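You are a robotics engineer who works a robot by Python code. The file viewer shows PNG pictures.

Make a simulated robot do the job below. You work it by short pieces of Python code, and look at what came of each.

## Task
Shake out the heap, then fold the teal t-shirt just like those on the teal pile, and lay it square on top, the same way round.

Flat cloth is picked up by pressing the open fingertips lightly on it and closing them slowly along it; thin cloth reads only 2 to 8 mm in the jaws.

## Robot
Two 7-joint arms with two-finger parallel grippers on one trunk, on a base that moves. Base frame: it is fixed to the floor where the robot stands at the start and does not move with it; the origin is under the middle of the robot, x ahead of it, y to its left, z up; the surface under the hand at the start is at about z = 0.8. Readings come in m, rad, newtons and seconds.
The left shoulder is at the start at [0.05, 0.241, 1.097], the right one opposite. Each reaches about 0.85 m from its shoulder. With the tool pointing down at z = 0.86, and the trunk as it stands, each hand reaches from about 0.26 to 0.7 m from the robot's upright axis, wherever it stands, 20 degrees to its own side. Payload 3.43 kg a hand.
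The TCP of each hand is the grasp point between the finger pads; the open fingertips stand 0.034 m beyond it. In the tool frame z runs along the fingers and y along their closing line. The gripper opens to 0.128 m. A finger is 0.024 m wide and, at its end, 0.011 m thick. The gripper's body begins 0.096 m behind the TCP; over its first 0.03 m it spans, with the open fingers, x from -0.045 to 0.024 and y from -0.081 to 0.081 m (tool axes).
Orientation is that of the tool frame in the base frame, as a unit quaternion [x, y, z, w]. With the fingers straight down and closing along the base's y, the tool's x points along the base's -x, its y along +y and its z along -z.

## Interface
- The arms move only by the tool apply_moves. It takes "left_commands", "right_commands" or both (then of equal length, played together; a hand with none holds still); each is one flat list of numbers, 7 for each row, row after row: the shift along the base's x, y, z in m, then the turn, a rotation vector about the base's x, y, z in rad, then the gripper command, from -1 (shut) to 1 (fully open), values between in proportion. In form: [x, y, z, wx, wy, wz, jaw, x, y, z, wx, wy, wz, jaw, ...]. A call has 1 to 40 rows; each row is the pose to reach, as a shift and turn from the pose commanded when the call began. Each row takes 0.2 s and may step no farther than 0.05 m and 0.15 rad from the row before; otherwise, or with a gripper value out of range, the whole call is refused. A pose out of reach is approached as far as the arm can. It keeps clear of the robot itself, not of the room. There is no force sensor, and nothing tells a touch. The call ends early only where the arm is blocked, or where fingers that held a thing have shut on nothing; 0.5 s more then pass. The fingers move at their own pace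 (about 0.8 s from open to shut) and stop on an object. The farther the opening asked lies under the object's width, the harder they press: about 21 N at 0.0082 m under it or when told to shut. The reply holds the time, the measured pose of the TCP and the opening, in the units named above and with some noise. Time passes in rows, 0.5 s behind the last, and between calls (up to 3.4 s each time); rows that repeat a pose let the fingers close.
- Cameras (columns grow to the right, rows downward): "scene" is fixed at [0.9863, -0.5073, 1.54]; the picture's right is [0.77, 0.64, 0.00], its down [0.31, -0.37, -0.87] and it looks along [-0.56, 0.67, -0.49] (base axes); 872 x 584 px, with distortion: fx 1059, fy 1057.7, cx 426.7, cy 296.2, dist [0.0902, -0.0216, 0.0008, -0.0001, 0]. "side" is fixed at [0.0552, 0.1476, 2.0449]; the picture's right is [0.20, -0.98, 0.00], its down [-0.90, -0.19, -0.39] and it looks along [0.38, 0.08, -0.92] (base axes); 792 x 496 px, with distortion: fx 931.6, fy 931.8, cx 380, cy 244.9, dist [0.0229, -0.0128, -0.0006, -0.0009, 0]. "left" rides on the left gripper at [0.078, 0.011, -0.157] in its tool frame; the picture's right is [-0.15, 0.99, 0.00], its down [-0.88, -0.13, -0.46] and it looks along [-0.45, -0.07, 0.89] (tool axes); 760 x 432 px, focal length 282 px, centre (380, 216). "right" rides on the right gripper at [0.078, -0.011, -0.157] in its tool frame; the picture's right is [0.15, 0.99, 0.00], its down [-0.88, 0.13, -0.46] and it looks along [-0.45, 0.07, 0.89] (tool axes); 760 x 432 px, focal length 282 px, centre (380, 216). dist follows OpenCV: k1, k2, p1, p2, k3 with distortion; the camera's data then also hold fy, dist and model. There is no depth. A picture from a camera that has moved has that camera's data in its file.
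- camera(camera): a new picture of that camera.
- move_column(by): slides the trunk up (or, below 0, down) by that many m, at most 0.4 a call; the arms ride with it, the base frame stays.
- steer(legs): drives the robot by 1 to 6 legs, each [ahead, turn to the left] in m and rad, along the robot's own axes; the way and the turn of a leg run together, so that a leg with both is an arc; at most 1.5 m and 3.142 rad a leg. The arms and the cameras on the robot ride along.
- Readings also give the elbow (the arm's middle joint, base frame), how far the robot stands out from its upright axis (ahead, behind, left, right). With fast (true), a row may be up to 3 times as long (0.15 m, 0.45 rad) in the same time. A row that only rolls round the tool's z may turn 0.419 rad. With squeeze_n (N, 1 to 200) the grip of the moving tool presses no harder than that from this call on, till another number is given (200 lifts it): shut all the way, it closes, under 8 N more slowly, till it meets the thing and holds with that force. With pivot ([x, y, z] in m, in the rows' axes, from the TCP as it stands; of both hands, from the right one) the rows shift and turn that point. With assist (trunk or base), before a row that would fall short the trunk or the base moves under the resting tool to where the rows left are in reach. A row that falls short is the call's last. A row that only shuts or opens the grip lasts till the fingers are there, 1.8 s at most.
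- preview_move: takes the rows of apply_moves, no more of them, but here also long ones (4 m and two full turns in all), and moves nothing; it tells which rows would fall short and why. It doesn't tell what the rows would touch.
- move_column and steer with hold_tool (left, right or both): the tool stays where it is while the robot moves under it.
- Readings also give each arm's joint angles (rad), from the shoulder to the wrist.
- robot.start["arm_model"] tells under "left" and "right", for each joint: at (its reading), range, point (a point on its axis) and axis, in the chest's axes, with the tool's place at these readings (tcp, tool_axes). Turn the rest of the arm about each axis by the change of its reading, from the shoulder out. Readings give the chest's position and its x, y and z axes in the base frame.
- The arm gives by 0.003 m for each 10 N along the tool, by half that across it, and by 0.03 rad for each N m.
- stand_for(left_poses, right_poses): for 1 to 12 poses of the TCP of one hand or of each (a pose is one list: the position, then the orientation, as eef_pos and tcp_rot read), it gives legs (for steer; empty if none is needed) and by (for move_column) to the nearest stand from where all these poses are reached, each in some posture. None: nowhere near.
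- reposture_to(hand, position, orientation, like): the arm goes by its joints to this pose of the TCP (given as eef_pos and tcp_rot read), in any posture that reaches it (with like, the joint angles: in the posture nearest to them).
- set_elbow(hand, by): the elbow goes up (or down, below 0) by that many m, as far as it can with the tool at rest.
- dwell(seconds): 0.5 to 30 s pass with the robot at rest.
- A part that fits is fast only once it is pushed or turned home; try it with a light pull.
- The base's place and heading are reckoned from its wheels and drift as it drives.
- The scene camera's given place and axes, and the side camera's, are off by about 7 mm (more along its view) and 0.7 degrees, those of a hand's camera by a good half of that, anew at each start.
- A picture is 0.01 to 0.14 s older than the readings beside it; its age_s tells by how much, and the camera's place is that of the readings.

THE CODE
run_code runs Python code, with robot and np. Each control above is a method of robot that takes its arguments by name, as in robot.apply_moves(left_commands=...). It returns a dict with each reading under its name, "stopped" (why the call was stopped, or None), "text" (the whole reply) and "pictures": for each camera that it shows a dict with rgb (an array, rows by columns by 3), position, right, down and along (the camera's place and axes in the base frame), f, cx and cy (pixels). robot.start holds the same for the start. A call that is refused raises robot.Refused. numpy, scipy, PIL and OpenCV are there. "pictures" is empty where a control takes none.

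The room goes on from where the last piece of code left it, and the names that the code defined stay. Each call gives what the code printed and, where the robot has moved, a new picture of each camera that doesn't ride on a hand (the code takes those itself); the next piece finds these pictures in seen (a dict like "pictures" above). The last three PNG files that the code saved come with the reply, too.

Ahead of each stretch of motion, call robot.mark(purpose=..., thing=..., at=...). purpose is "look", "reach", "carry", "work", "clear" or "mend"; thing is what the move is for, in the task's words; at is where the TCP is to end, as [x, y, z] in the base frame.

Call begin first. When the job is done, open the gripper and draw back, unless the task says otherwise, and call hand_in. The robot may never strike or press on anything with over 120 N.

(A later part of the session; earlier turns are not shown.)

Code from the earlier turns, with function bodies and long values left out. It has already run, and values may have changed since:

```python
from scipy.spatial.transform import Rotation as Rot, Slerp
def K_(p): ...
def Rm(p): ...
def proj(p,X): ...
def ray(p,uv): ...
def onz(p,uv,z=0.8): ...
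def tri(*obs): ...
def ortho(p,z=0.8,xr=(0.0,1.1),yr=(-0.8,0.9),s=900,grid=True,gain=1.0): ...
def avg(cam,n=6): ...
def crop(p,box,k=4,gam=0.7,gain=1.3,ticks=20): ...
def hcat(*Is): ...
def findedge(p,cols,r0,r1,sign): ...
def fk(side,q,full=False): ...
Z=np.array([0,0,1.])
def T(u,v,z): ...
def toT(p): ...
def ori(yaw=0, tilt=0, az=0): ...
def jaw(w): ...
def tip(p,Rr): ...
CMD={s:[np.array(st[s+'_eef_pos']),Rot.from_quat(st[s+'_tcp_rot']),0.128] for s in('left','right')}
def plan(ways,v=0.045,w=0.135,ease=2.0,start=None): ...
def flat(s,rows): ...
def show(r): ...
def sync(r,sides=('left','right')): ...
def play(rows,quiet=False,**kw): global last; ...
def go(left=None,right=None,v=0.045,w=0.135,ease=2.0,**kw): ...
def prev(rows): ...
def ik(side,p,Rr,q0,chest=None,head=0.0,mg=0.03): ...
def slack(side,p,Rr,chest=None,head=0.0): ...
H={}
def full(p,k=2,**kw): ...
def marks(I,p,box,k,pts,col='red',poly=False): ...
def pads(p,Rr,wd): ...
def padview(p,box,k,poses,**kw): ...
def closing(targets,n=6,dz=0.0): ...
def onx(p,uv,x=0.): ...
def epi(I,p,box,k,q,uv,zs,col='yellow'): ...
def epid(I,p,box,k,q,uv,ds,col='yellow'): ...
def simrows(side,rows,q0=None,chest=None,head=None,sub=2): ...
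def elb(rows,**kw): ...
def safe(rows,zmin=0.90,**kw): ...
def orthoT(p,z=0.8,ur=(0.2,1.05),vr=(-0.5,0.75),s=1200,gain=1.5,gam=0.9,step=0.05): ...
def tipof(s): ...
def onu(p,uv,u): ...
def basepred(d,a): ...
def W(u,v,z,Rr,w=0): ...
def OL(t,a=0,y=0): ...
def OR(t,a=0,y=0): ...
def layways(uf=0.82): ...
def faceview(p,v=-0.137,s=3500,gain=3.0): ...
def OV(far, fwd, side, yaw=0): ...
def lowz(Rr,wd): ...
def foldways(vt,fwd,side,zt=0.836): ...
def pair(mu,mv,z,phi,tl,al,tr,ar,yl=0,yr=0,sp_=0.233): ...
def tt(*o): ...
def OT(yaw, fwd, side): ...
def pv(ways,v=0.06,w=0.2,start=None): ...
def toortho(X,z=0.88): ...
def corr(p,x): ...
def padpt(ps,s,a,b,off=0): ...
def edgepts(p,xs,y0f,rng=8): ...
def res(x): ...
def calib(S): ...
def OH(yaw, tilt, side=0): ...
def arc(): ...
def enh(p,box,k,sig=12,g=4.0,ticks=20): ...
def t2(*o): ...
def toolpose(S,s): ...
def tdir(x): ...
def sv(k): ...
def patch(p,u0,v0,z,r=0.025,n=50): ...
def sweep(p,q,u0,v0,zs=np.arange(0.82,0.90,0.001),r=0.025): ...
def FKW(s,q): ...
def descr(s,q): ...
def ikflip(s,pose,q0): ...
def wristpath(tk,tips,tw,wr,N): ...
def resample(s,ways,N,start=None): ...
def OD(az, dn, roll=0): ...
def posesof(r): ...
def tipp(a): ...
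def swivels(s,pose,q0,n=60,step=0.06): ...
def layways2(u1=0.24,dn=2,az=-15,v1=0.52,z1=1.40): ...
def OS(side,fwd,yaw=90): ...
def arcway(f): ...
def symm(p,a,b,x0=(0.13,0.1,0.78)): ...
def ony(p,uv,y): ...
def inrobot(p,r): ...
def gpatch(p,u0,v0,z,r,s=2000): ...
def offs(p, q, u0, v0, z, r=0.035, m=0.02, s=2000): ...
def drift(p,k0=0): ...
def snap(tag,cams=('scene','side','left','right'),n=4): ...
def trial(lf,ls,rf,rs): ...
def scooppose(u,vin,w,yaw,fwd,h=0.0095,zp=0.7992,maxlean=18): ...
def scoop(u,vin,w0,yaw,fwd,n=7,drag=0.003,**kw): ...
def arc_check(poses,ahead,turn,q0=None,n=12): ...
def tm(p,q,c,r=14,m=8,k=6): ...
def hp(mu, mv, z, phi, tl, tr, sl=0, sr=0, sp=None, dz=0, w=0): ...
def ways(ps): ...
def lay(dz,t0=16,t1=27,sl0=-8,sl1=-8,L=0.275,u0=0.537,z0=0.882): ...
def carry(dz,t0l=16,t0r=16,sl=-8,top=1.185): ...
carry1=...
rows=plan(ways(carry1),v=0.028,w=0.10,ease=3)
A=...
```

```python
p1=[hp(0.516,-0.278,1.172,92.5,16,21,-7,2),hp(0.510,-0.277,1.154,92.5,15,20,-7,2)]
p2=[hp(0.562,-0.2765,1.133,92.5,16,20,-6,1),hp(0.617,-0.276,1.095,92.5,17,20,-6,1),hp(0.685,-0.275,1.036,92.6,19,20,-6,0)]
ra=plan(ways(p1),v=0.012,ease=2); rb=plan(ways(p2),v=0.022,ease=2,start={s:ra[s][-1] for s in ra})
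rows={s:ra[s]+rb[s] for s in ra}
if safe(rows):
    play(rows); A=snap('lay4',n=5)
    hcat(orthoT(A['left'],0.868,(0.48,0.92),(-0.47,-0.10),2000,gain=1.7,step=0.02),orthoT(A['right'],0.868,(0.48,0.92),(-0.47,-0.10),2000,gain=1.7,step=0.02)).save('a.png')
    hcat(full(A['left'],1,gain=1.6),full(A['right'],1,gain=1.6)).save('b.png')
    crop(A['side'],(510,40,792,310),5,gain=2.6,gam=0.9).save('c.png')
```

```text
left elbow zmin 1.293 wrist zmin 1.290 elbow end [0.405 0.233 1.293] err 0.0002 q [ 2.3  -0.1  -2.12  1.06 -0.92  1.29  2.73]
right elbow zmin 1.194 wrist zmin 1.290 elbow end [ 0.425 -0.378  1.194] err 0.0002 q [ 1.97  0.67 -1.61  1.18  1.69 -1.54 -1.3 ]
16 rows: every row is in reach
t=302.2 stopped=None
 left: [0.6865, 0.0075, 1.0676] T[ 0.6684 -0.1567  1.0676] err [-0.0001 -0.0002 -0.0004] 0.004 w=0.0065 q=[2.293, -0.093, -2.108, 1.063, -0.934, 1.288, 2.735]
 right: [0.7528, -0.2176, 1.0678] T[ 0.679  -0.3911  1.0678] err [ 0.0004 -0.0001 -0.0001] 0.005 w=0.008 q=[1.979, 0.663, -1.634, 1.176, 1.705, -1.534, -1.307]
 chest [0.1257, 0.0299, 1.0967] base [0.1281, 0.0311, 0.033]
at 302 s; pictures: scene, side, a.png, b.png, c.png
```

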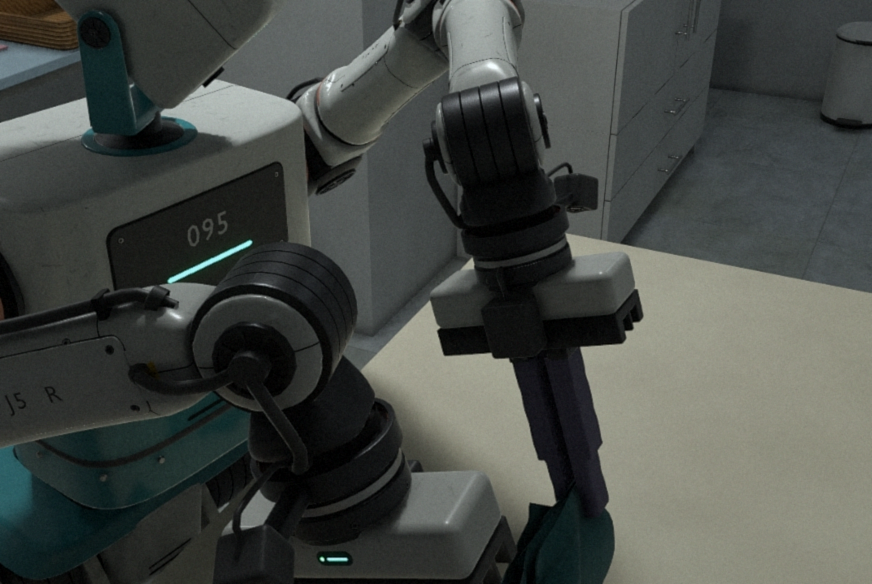

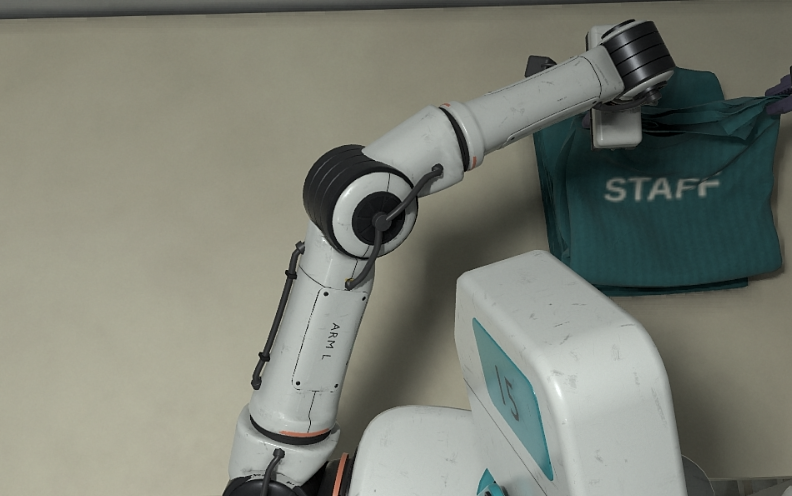

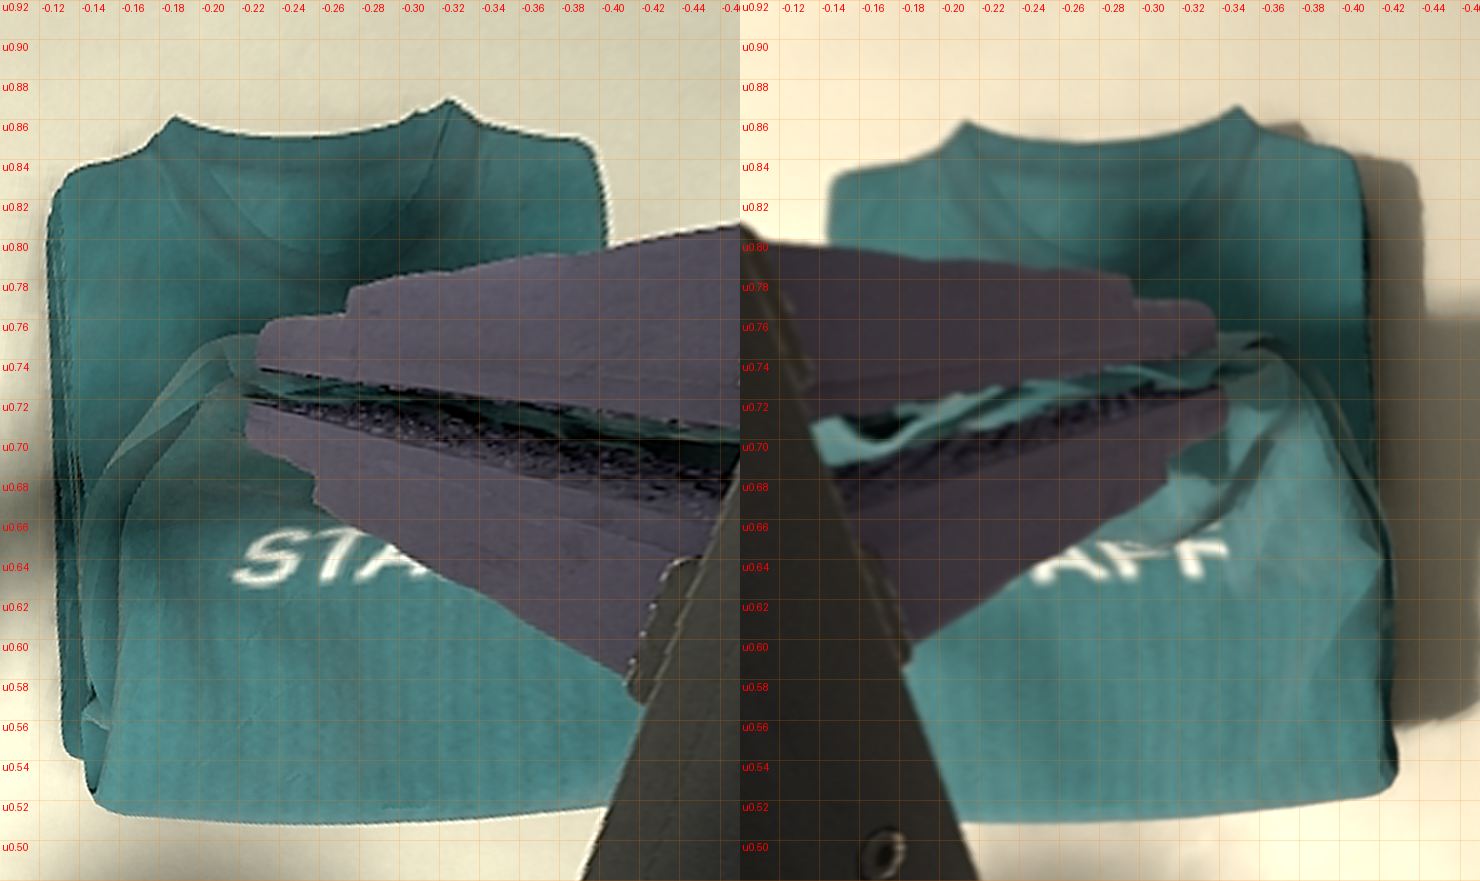

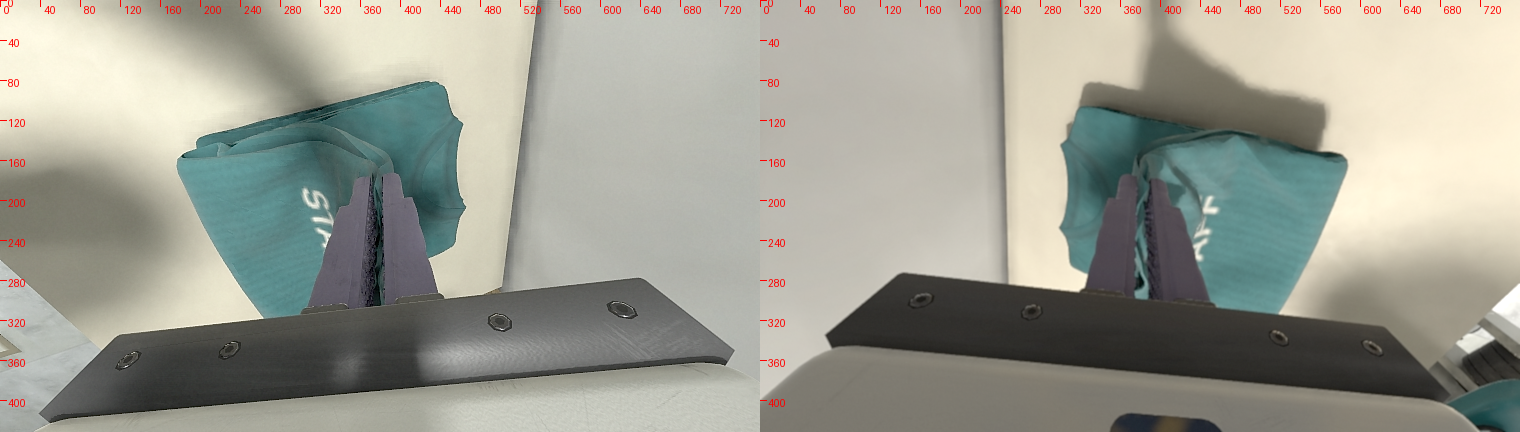

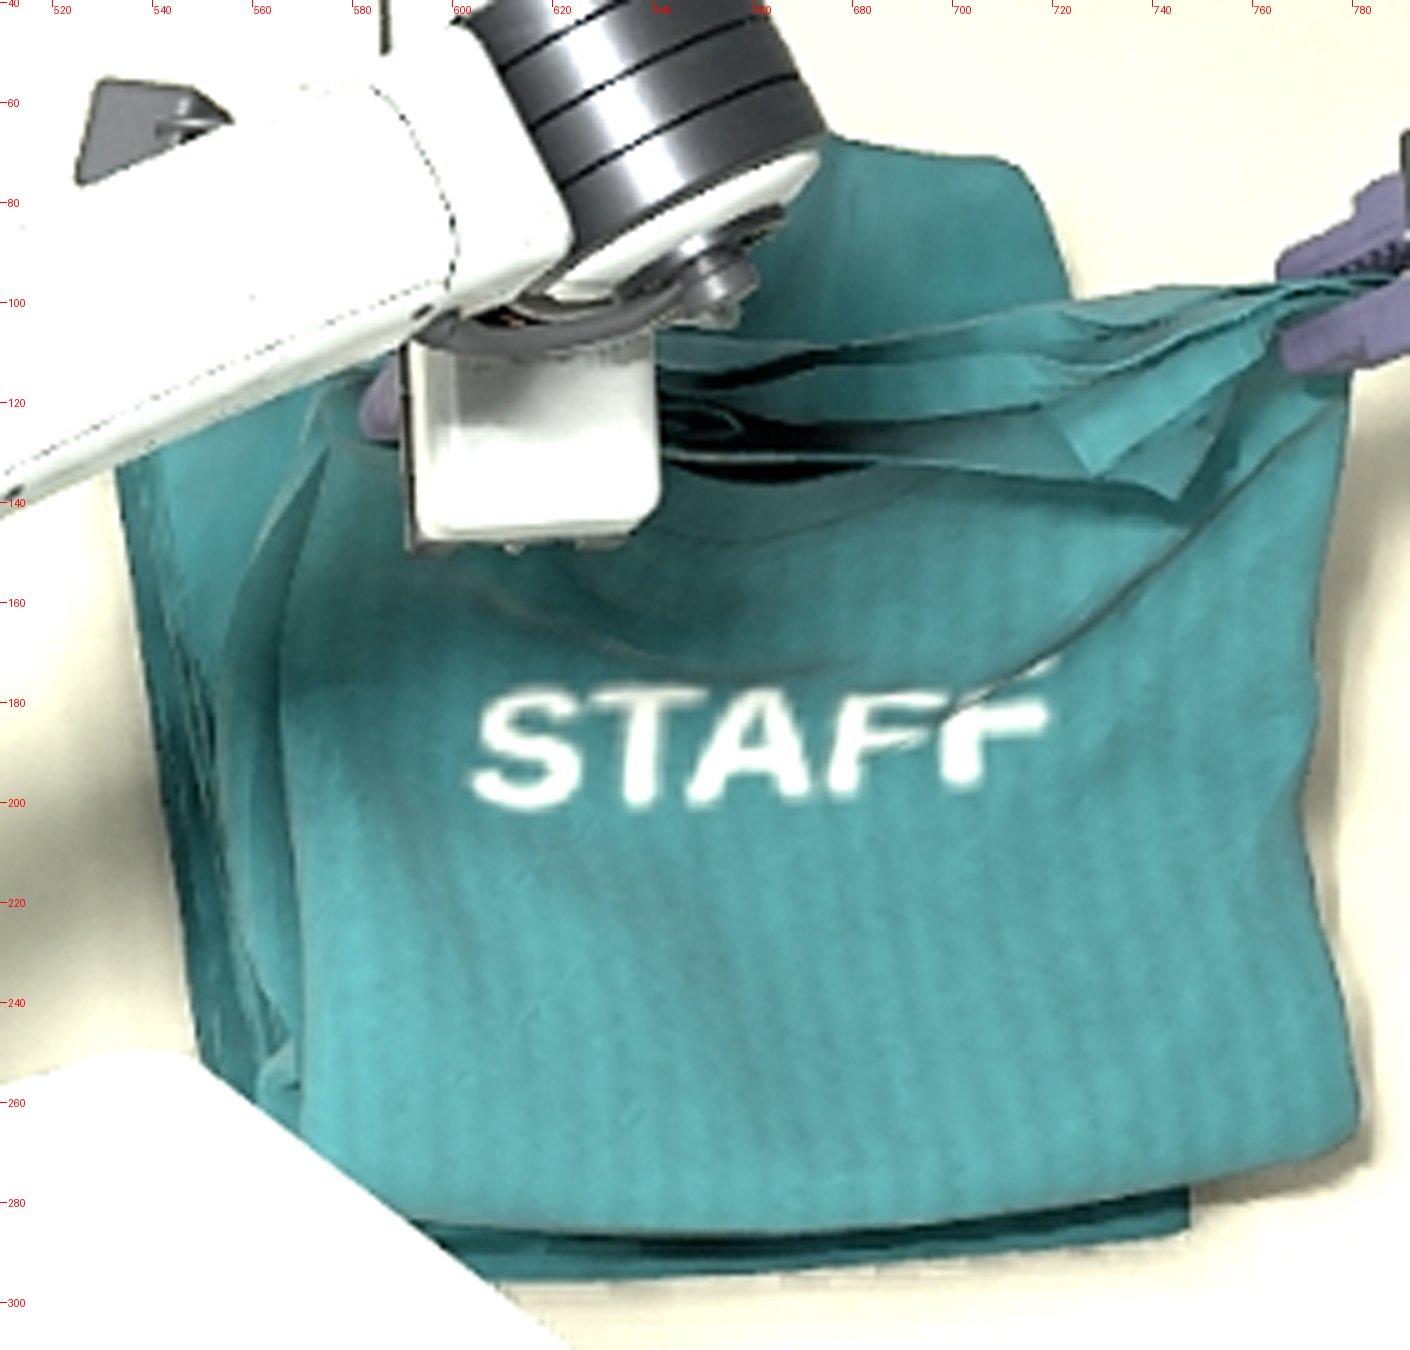

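```python
p3=[hp(0.752,-0.2735,0.972,92.7,22,20,-6,0,sp=0.233),hp(0.792,-0.2725,0.922,92.8,25,20,-6,0,sp=0.234),hp(0.806,-0.272,0.892,92.8,26,21,-6,0,sp=0.234)]
rows=plan(ways(p3),v=0.02,ease=2)
if safe(rows):
    play(rows); A=snap('lay5',n=5)
    hcat(orthoT(A['left'],0.872,(0.48,0.92),(-0.47,-0.10),2000,gain=1.7,step=0.02),orthoT(A['right'],0.872,(0.48,0.92),(-0.47,-0.10),2000,gain=1.7,step=0.02)).save('a.png')
    hcat(crop(A['left'],(240,90,520,290),3,gain=1.9),crop(A['right'],(250,90,530,290),3,gain=1.9)).save('b.png')
    crop(A['side'],(510,20,792,310),5,gain=2.6,gam=0.9).save('c.png')
```

```text
left elbow zmin 1.189 wrist zmin 1.133 elbow end [0.458 0.213 1.189] err 0.0003 q [ 1.93 -0.18 -2.3   0.79 -1.12  1.02  2.64]
right elbow zmin 1.123 wrist zmin 1.144 elbow end [ 0.491 -0.248  1.123] err 0.0003 q [ 1.66  0.22 -1.65  0.38  1.69 -1.27 -1.68]
11 rows: every row is in reach
t=305.0 stopped=None
 left: [0.7982, 0.0395, 0.9225] T[ 0.7845 -0.1523  0.9225] err [-0.0008 -0.0002  0.0001] 0.005 w=0.0068 q=[1.895, -0.145, -2.194, 0.803, -1.239, 1.054, 2.677]
 right: [0.8685, -0.187, 0.9238] T[ 0.7987 -0.3891  0.9238] err [-0.0009  0.0002  0.0001] 0.006 w=0.008 q=[1.656, 0.208, -1.602, 0.356, 1.653, -1.285, -1.684]
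 chest [0.1256, 0.0299, 1.0963] base [0.1281, 0.0311, 0.033]
at 305 s; pictures: scene, side, a.png, b.png, c.png
```

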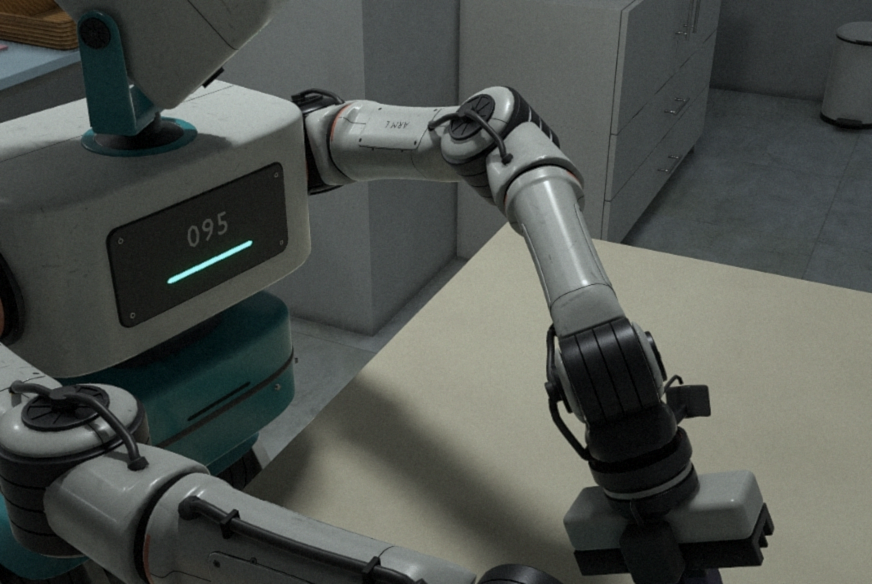

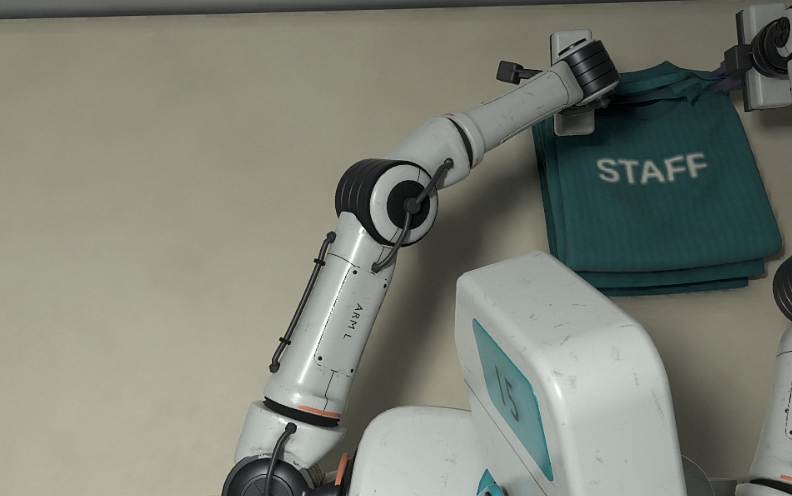

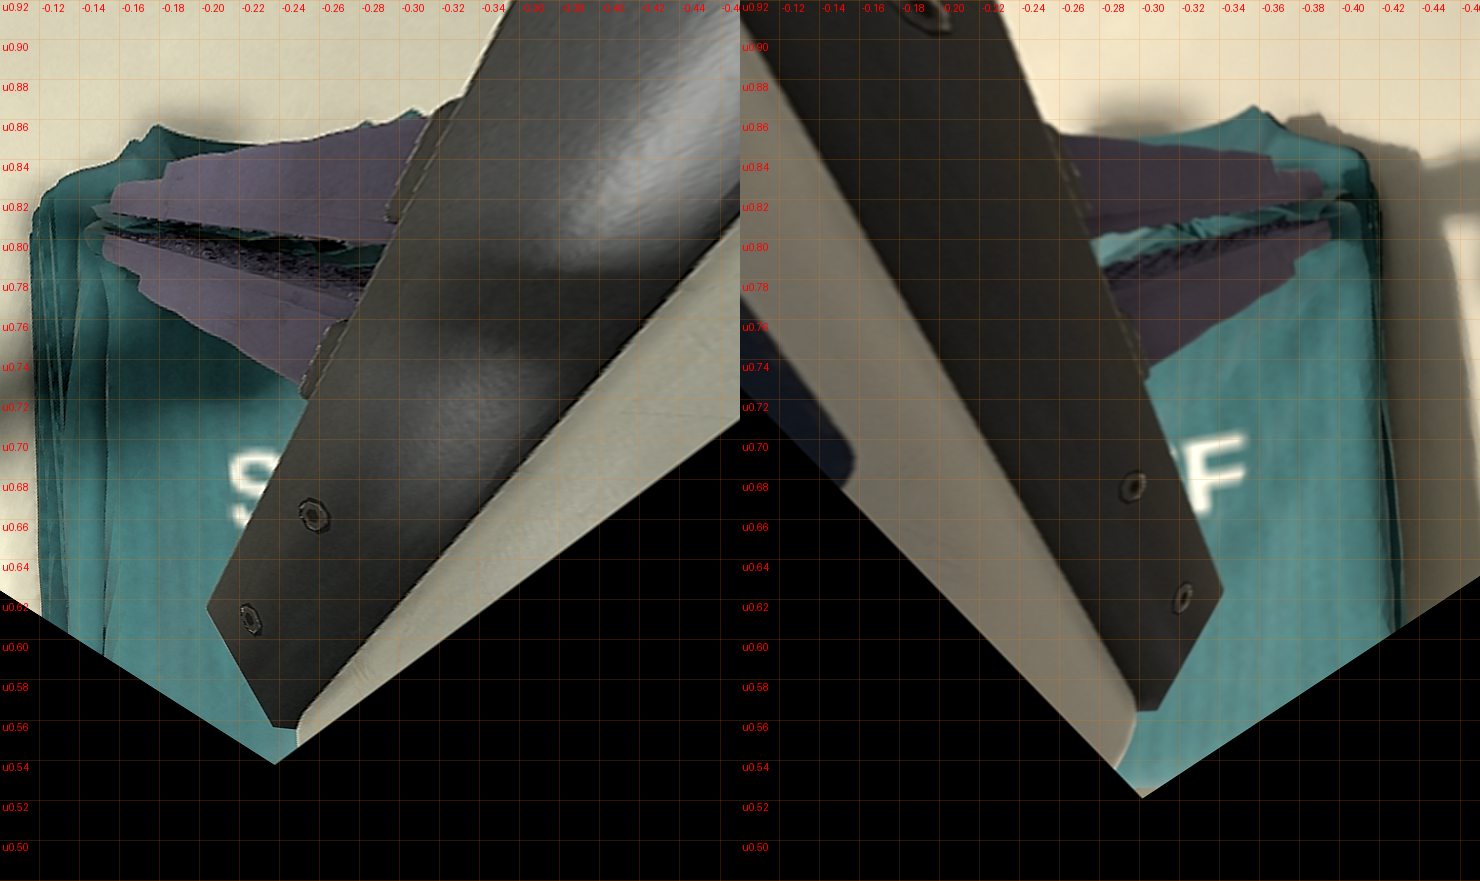

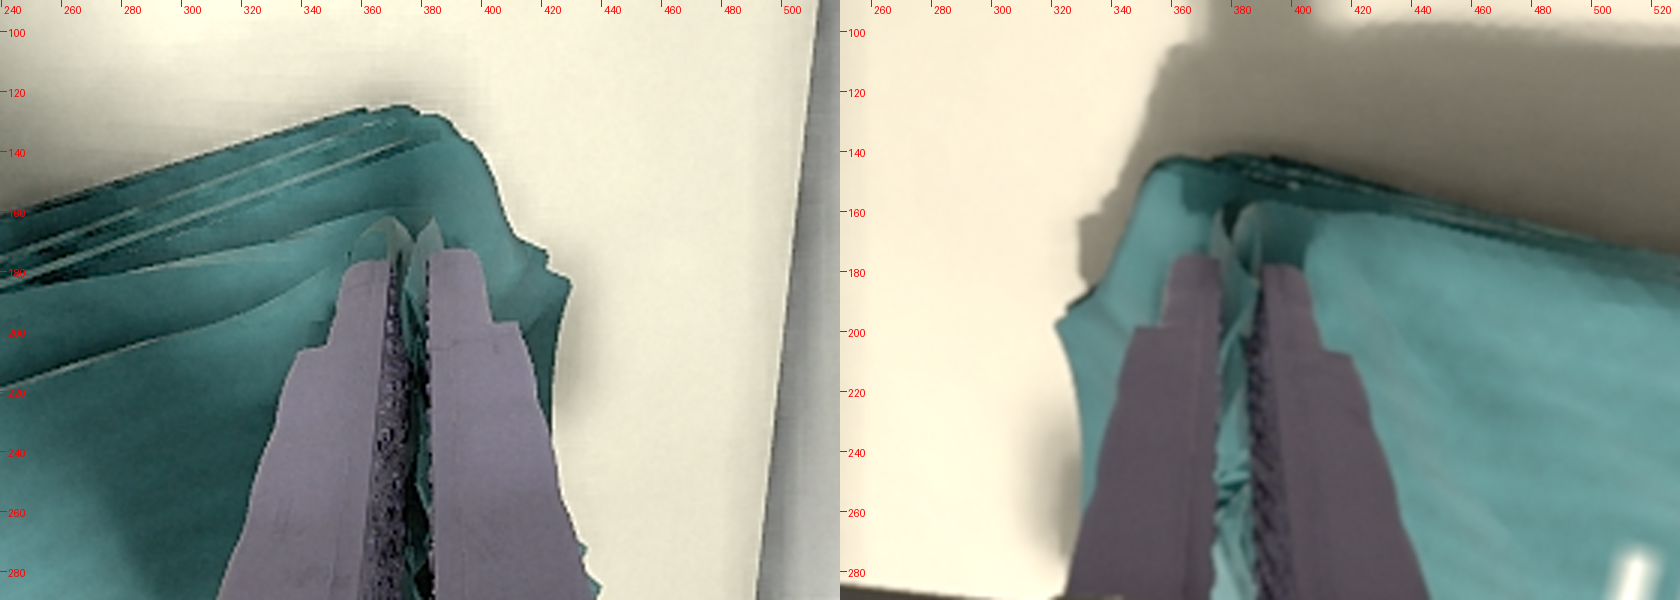

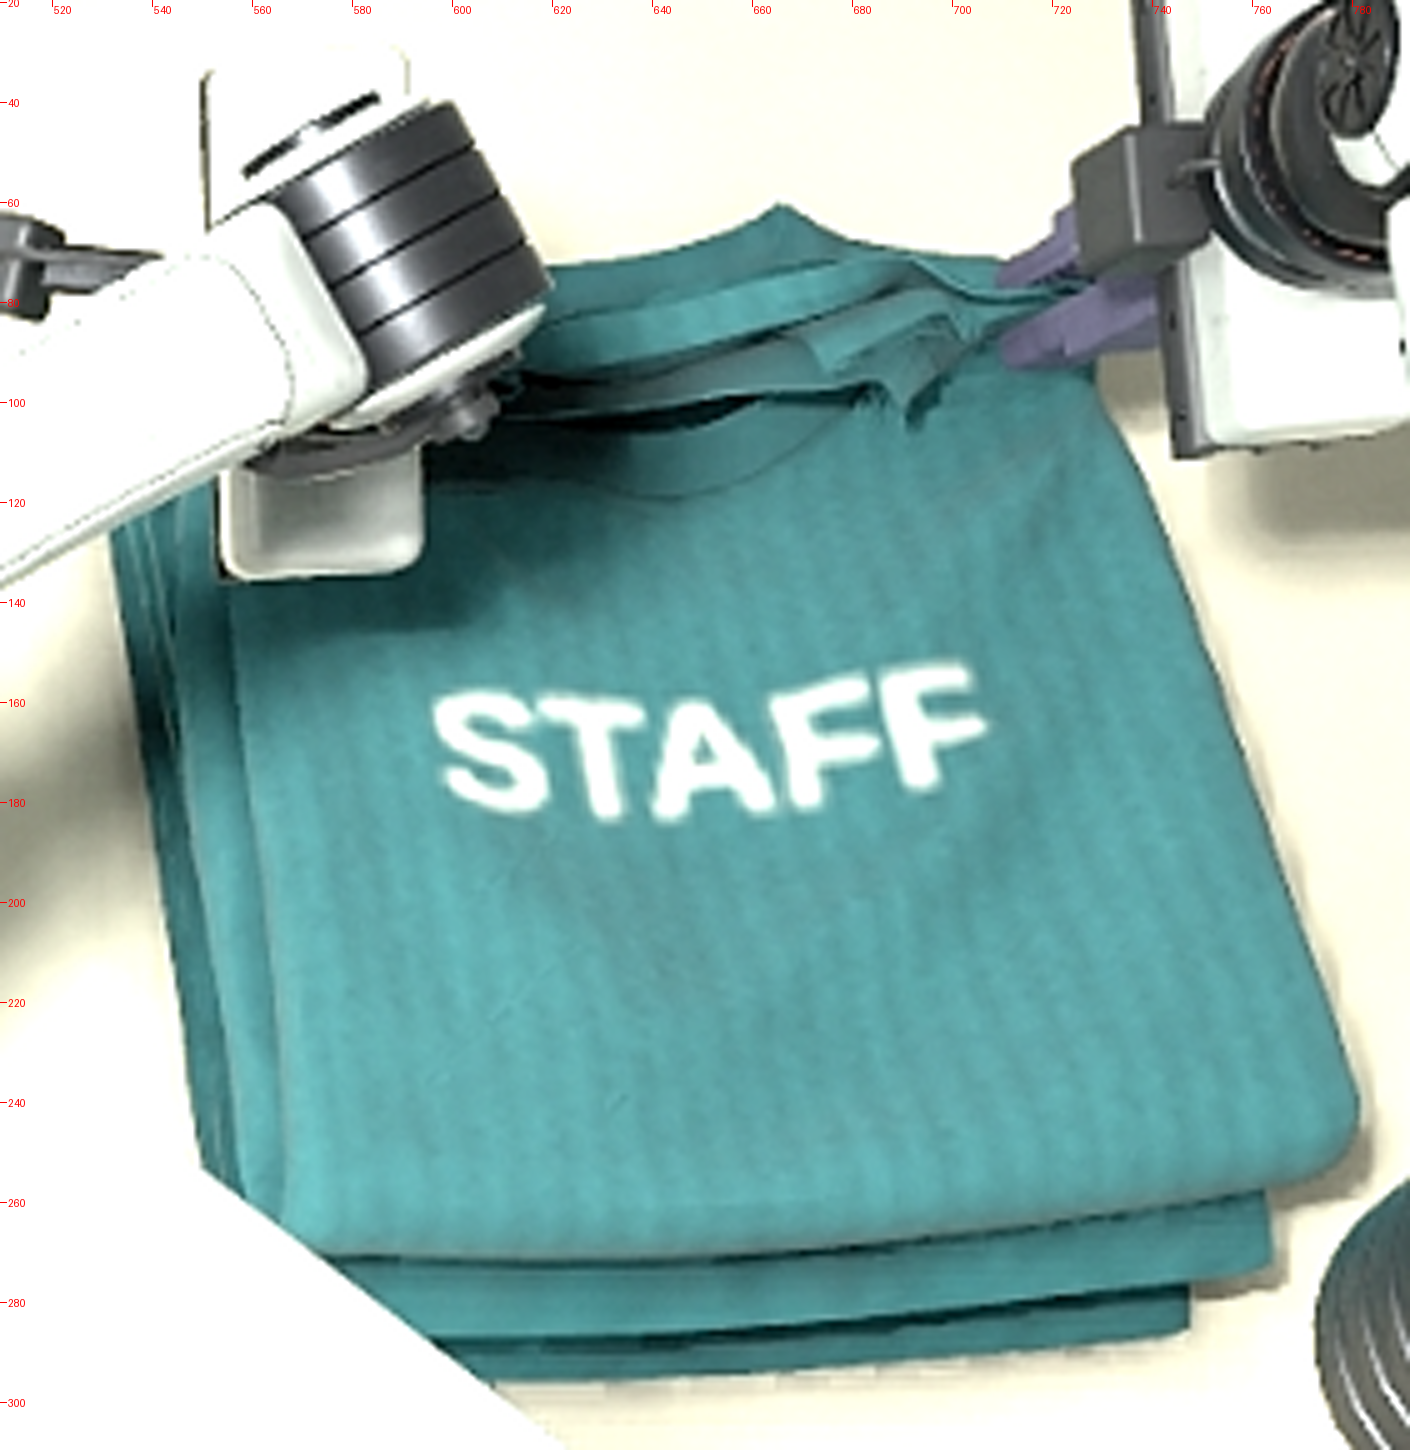

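```python
print('near edge',[toT(onz(A['side'],uv,0.877)).tolist() for uv in[(575,270),(640,271),(720,262),(772,253),(781,240)]])
def brushpose(s,un,vn,zl,w,t,sl=0,phi=92.8):
    # place by the pad-side bottom edge of the finger nearer the robot, and by the lowest corner
    Rr=Rot.from_rotvec(Z*np.radians(phi))*OT(178 if s=='left' else 0,sl,-t)
    q=[np.array([toT(c) for c in f]) for f in pads(tip([0,0,0],Rr),Rr,max(w,0.007))]; near=min(q,key=lambda a:a[:,0].mean()); c=near[:2].mean(0)
    return W(un-c[0],vn-c[1],zl-min(a[:,2].min() for a in q),Rr,w)
tab=[(0.002,0.880,0.0),(0.003,0.877,0.016),(0.007,0.876,0.026),(0.018,0.875,0.03),(0.032,0.875,0.03),(0.046,0.875,0.03),(0.058,0.880,0.03)]
ra={'left':[list(brushpose('left',0.797+d,-0.155+0.02*d,z,w,26+150*d,-6-40*d)) for d,z,w in tab],'right':[list(brushpose('right',0.808+d,-0.389+0.03*d,z,w,21.5+290*d,0)) for d,z,w in tab]}
rb=plan({'left':[brushpose('left',0.856,-0.153,0.905,0.035,36,-9),brushpose('left',0.825,-0.15,0.95,0.04,30,-10)],'right':[brushpose('right',0.867,-0.388,0.905,0.035,39,0),brushpose('right',0.835,-0.392,0.95,0.04,32,0)]},v=0.025,ease=1.5,start={s:ra[s][-1] for s in ra})
for s in ra: print([toT(tipp(p)).tolist() for p in ra[s]])
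ok=safe({s:ra[s]+rb[s] for s in ra}); print(ok)
```

```text
near edge [[0.5321, -0.1554, 0.877], [0.5273, -0.2427, 0.877], [0.536, -0.3525, 0.877], [0.5463, -0.4252, 0.877], [0.5649, -0.4413, 0.877]]
[[0.8021, -0.1549, 0.8874], [0.8072, -0.1549, 0.8865], [0.8156, -0.1547, 0.888], [0.8282, -0.1545, 0.8886], [0.8419, -0.1543, 0.8895], [0.8556, -0.154, 0.8904], [0.8672, -0.1537, 0.8961]]
[[0.8132, -0.3888, 0.8855], [0.8184, -0.3886, 0.8842], [0.8269, -0.3882, 0.8856], [0.8394, -0.3878, 0.8867], [0.8529, -0.3874, 0.8883], [0.8663, -0.387, 0.8899], [0.8778, -0.3867, 0.8961]]
left elbow zmin 1.150 wrist zmin 1.115 elbow end [0.458 0.223 1.193] err 0.0003 q [ 1.93 -0.14 -2.13  0.62 -1.2   1.09  2.48]
right elbow zmin 1.103 wrist zmin 1.108 elbow end [ 0.488 -0.244  1.146] err 0.0003 q [ 1.73  0.21 -1.56  0.33  1.66 -1.18 -1.71]
11 rows: every row is in reach
True
at 305 s; pictures: scene, side
```

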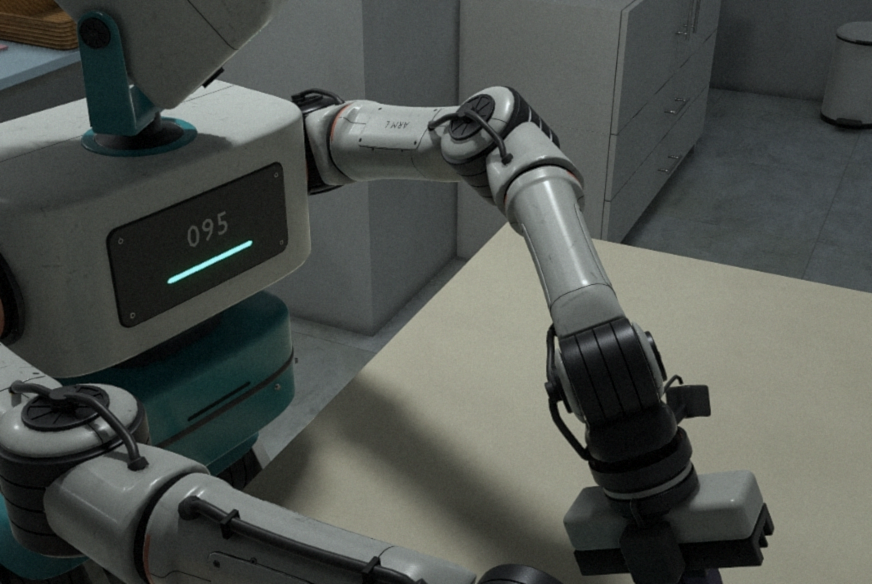

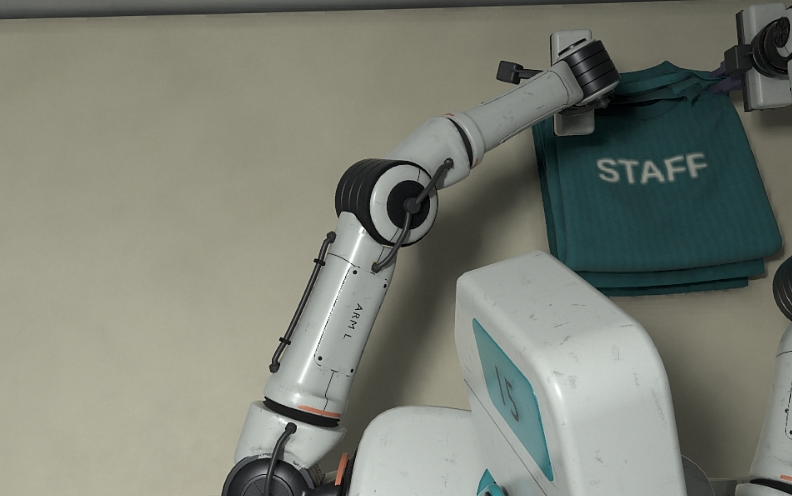

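```python
robot.mark(purpose='clear',thing='let go of the folded t-shirt on the teal pile',at=[float(x) for x in rb['left'][-1][0]])
play({s:ra[s]+rb[s] for s in ra}); A=snap('rel5',n=5)
hcat(orthoT(A['left'],0.868,(0.66,0.92),(-0.45,-0.10),2300,gain=1.8,step=0.02),orthoT(A['right'],0.868,(0.66,0.92),(-0.45,-0.10),2300,gain=1.8,step=0.02)).save('a.png')
hcat(crop(A['left'],(220,80,500,300),3,gain=1.9),crop(A['right'],(260,80,540,300),3,gain=1.9)).save('b.png')
crop(A['side'],(510,20,792,310),5,gain=2.6,gam=0.9).save('c.png')
```

```text
t=307.9 stopped=None
 left: [0.836, 0.0566, 0.9968] T[ 0.8253 -0.1447  0.9968] err [0.0001 0.     0.0006] 0.007 w=0.0399 q=[1.916, -0.115, -2.059, 0.648, -1.288, 1.1, 2.503]
 right: [0.9029, -0.1819, 0.9953] T[ 0.8333 -0.3923  0.9953] err [-0.0006 -0.0004  0.0001] 0.006 w=0.0403 q=[1.723, 0.225, -1.513, 0.374, 1.597, -1.183, -1.682]
 chest [0.1257, 0.0297, 1.0966] base [0.1281, 0.0311, 0.033]
at 308 s; pictures: scene, side, a.png, b.png, c.png
```

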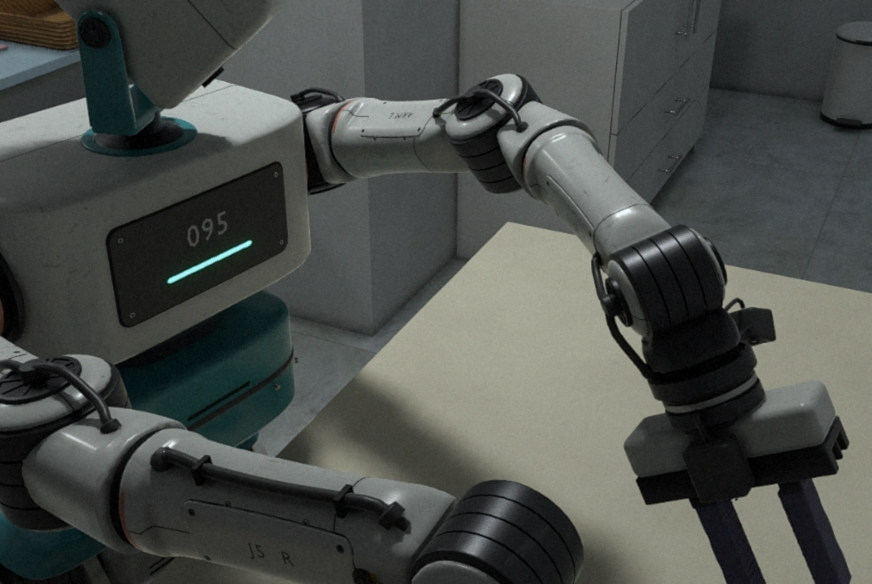

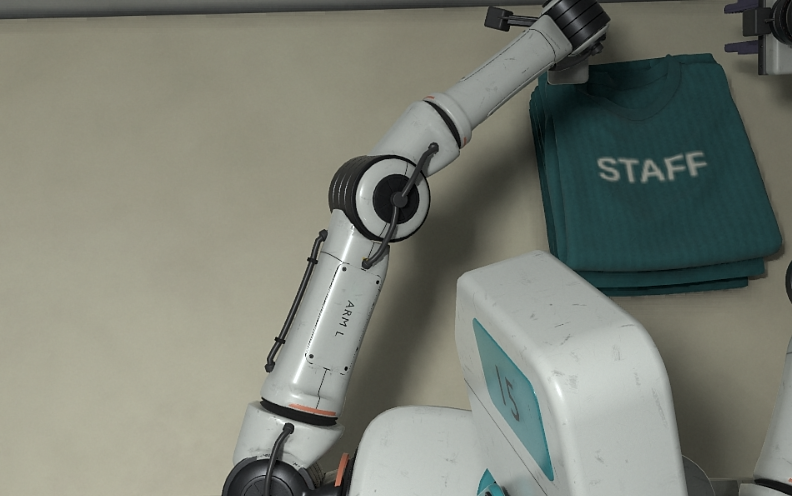

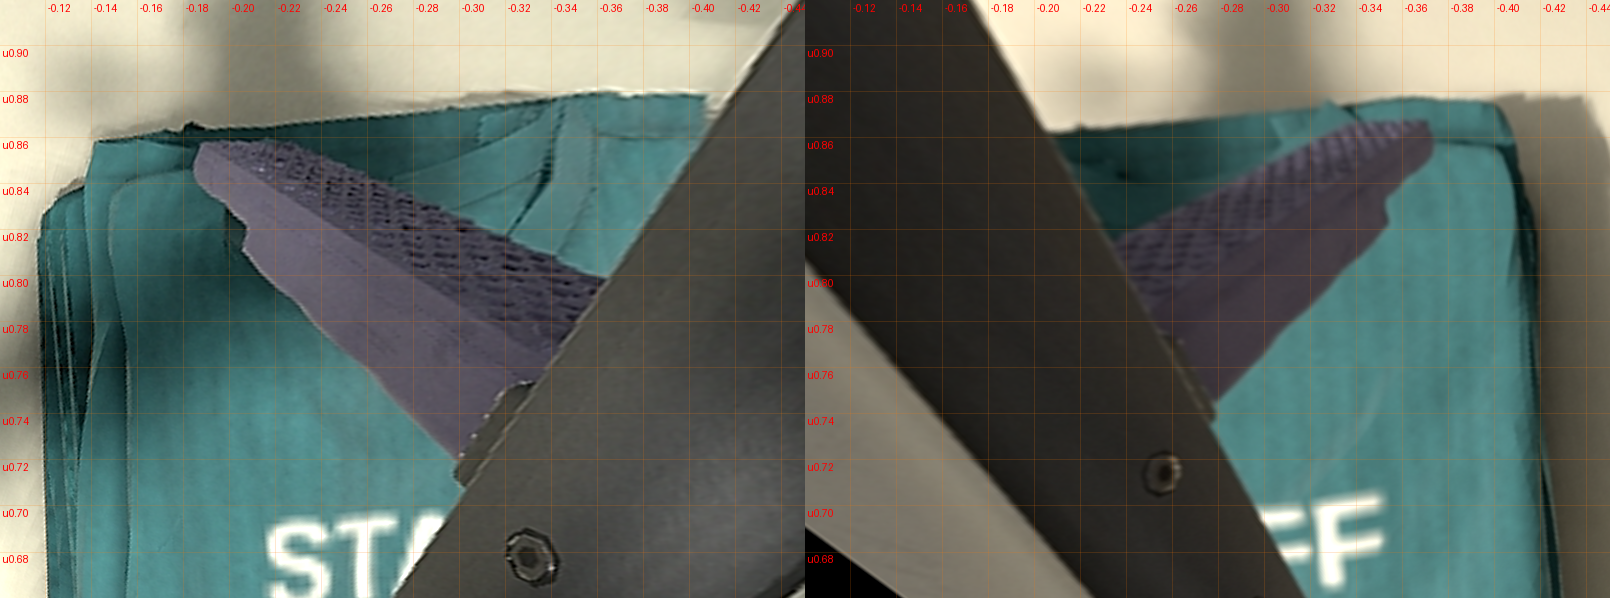

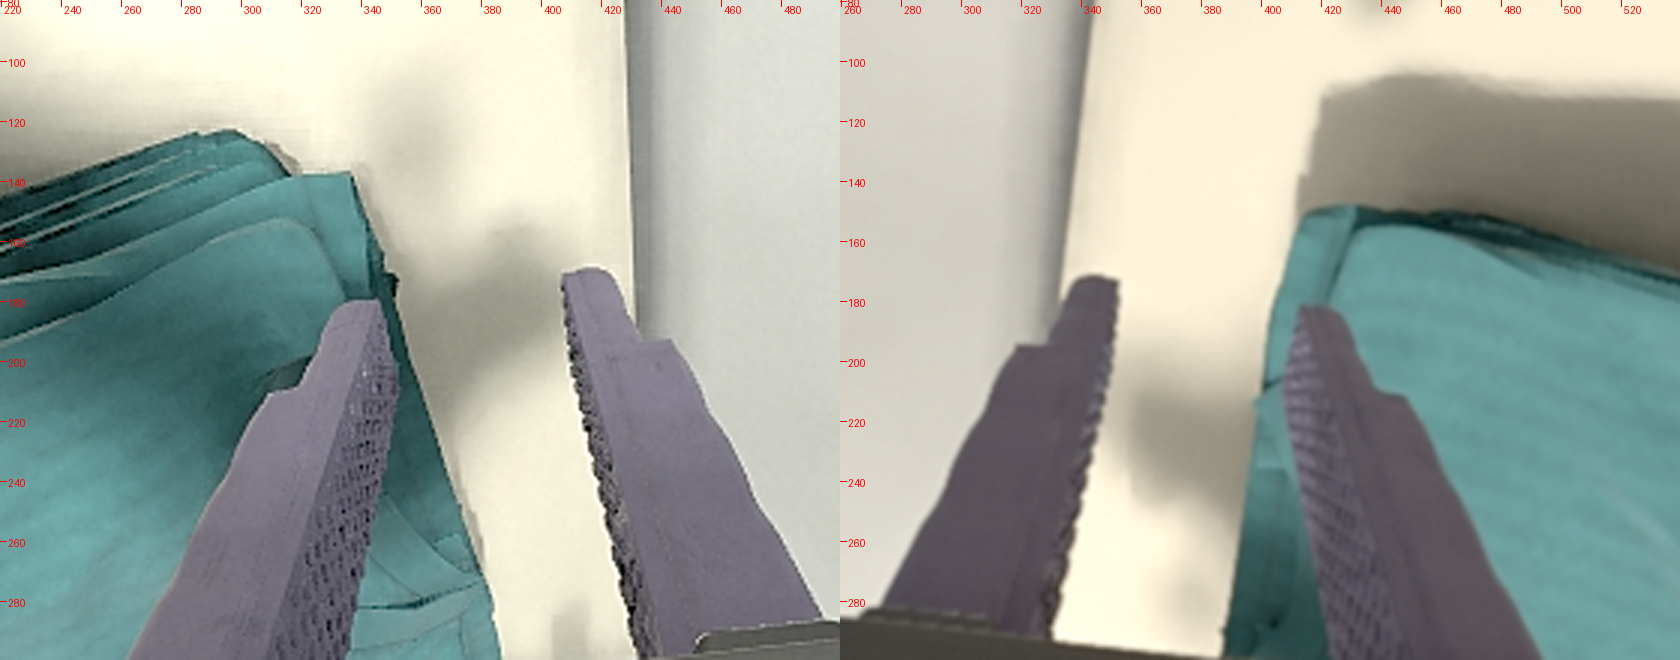

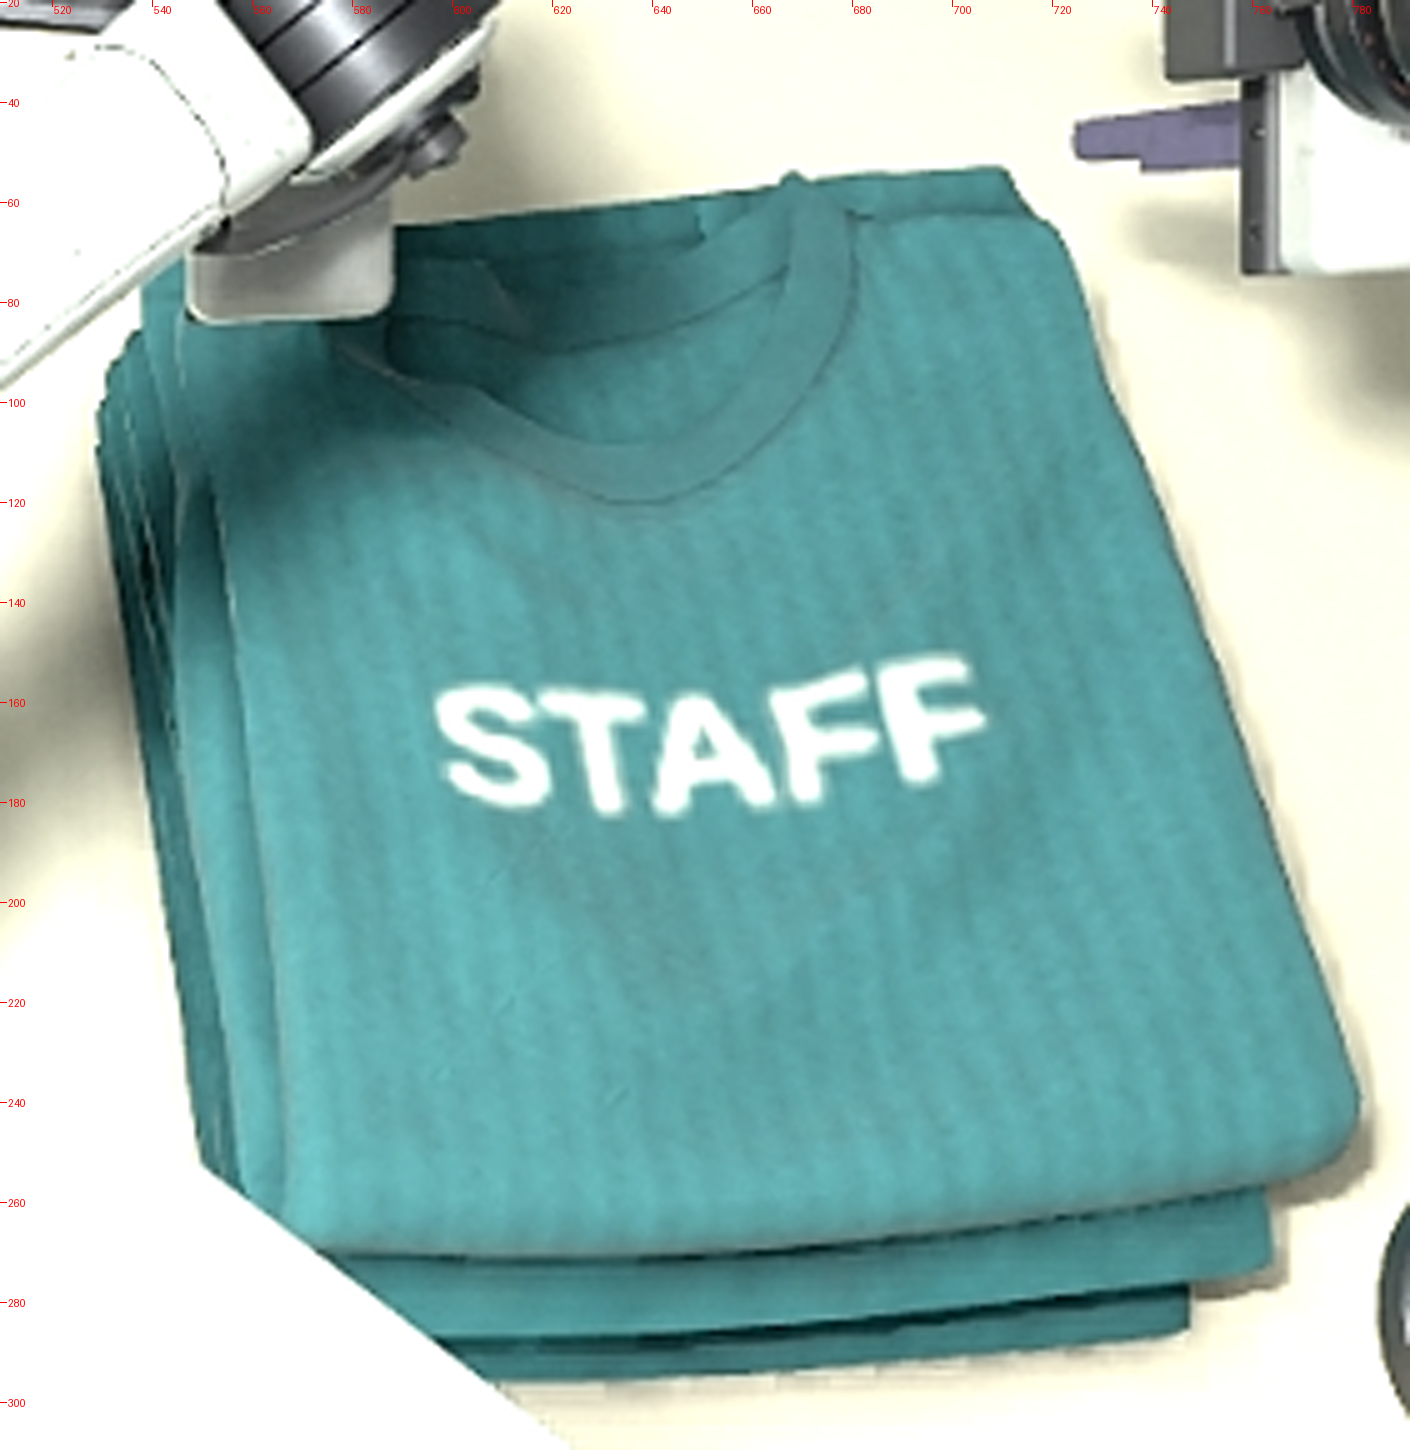

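```python
A=snap('rel5b',n=8)
hcat(crop(A['left'],(270,120,420,330),6,gain=2.8,gam=0.85,ticks=10),crop(A['right'],(370,130,480,300),7,gain=2.4,gam=0.85,ticks=10)).save('a.png')
crop(A['side'],(525,40,735,130),8,gain=3.6,gam=0.85,ticks=10).save('b.png')
hcat(orthoT(H['fold7']['side'],0.857,(0.48,0.92),(-0.46,-0.10),2100,gain=2,step=0.02),orthoT(A['side'],0.875,(0.48,0.92),(-0.46,-0.10),2100,gain=2,step=0.02)).save('c.png')
```

```text
at 308 s; pictures: a.png, b.png, c.png
```

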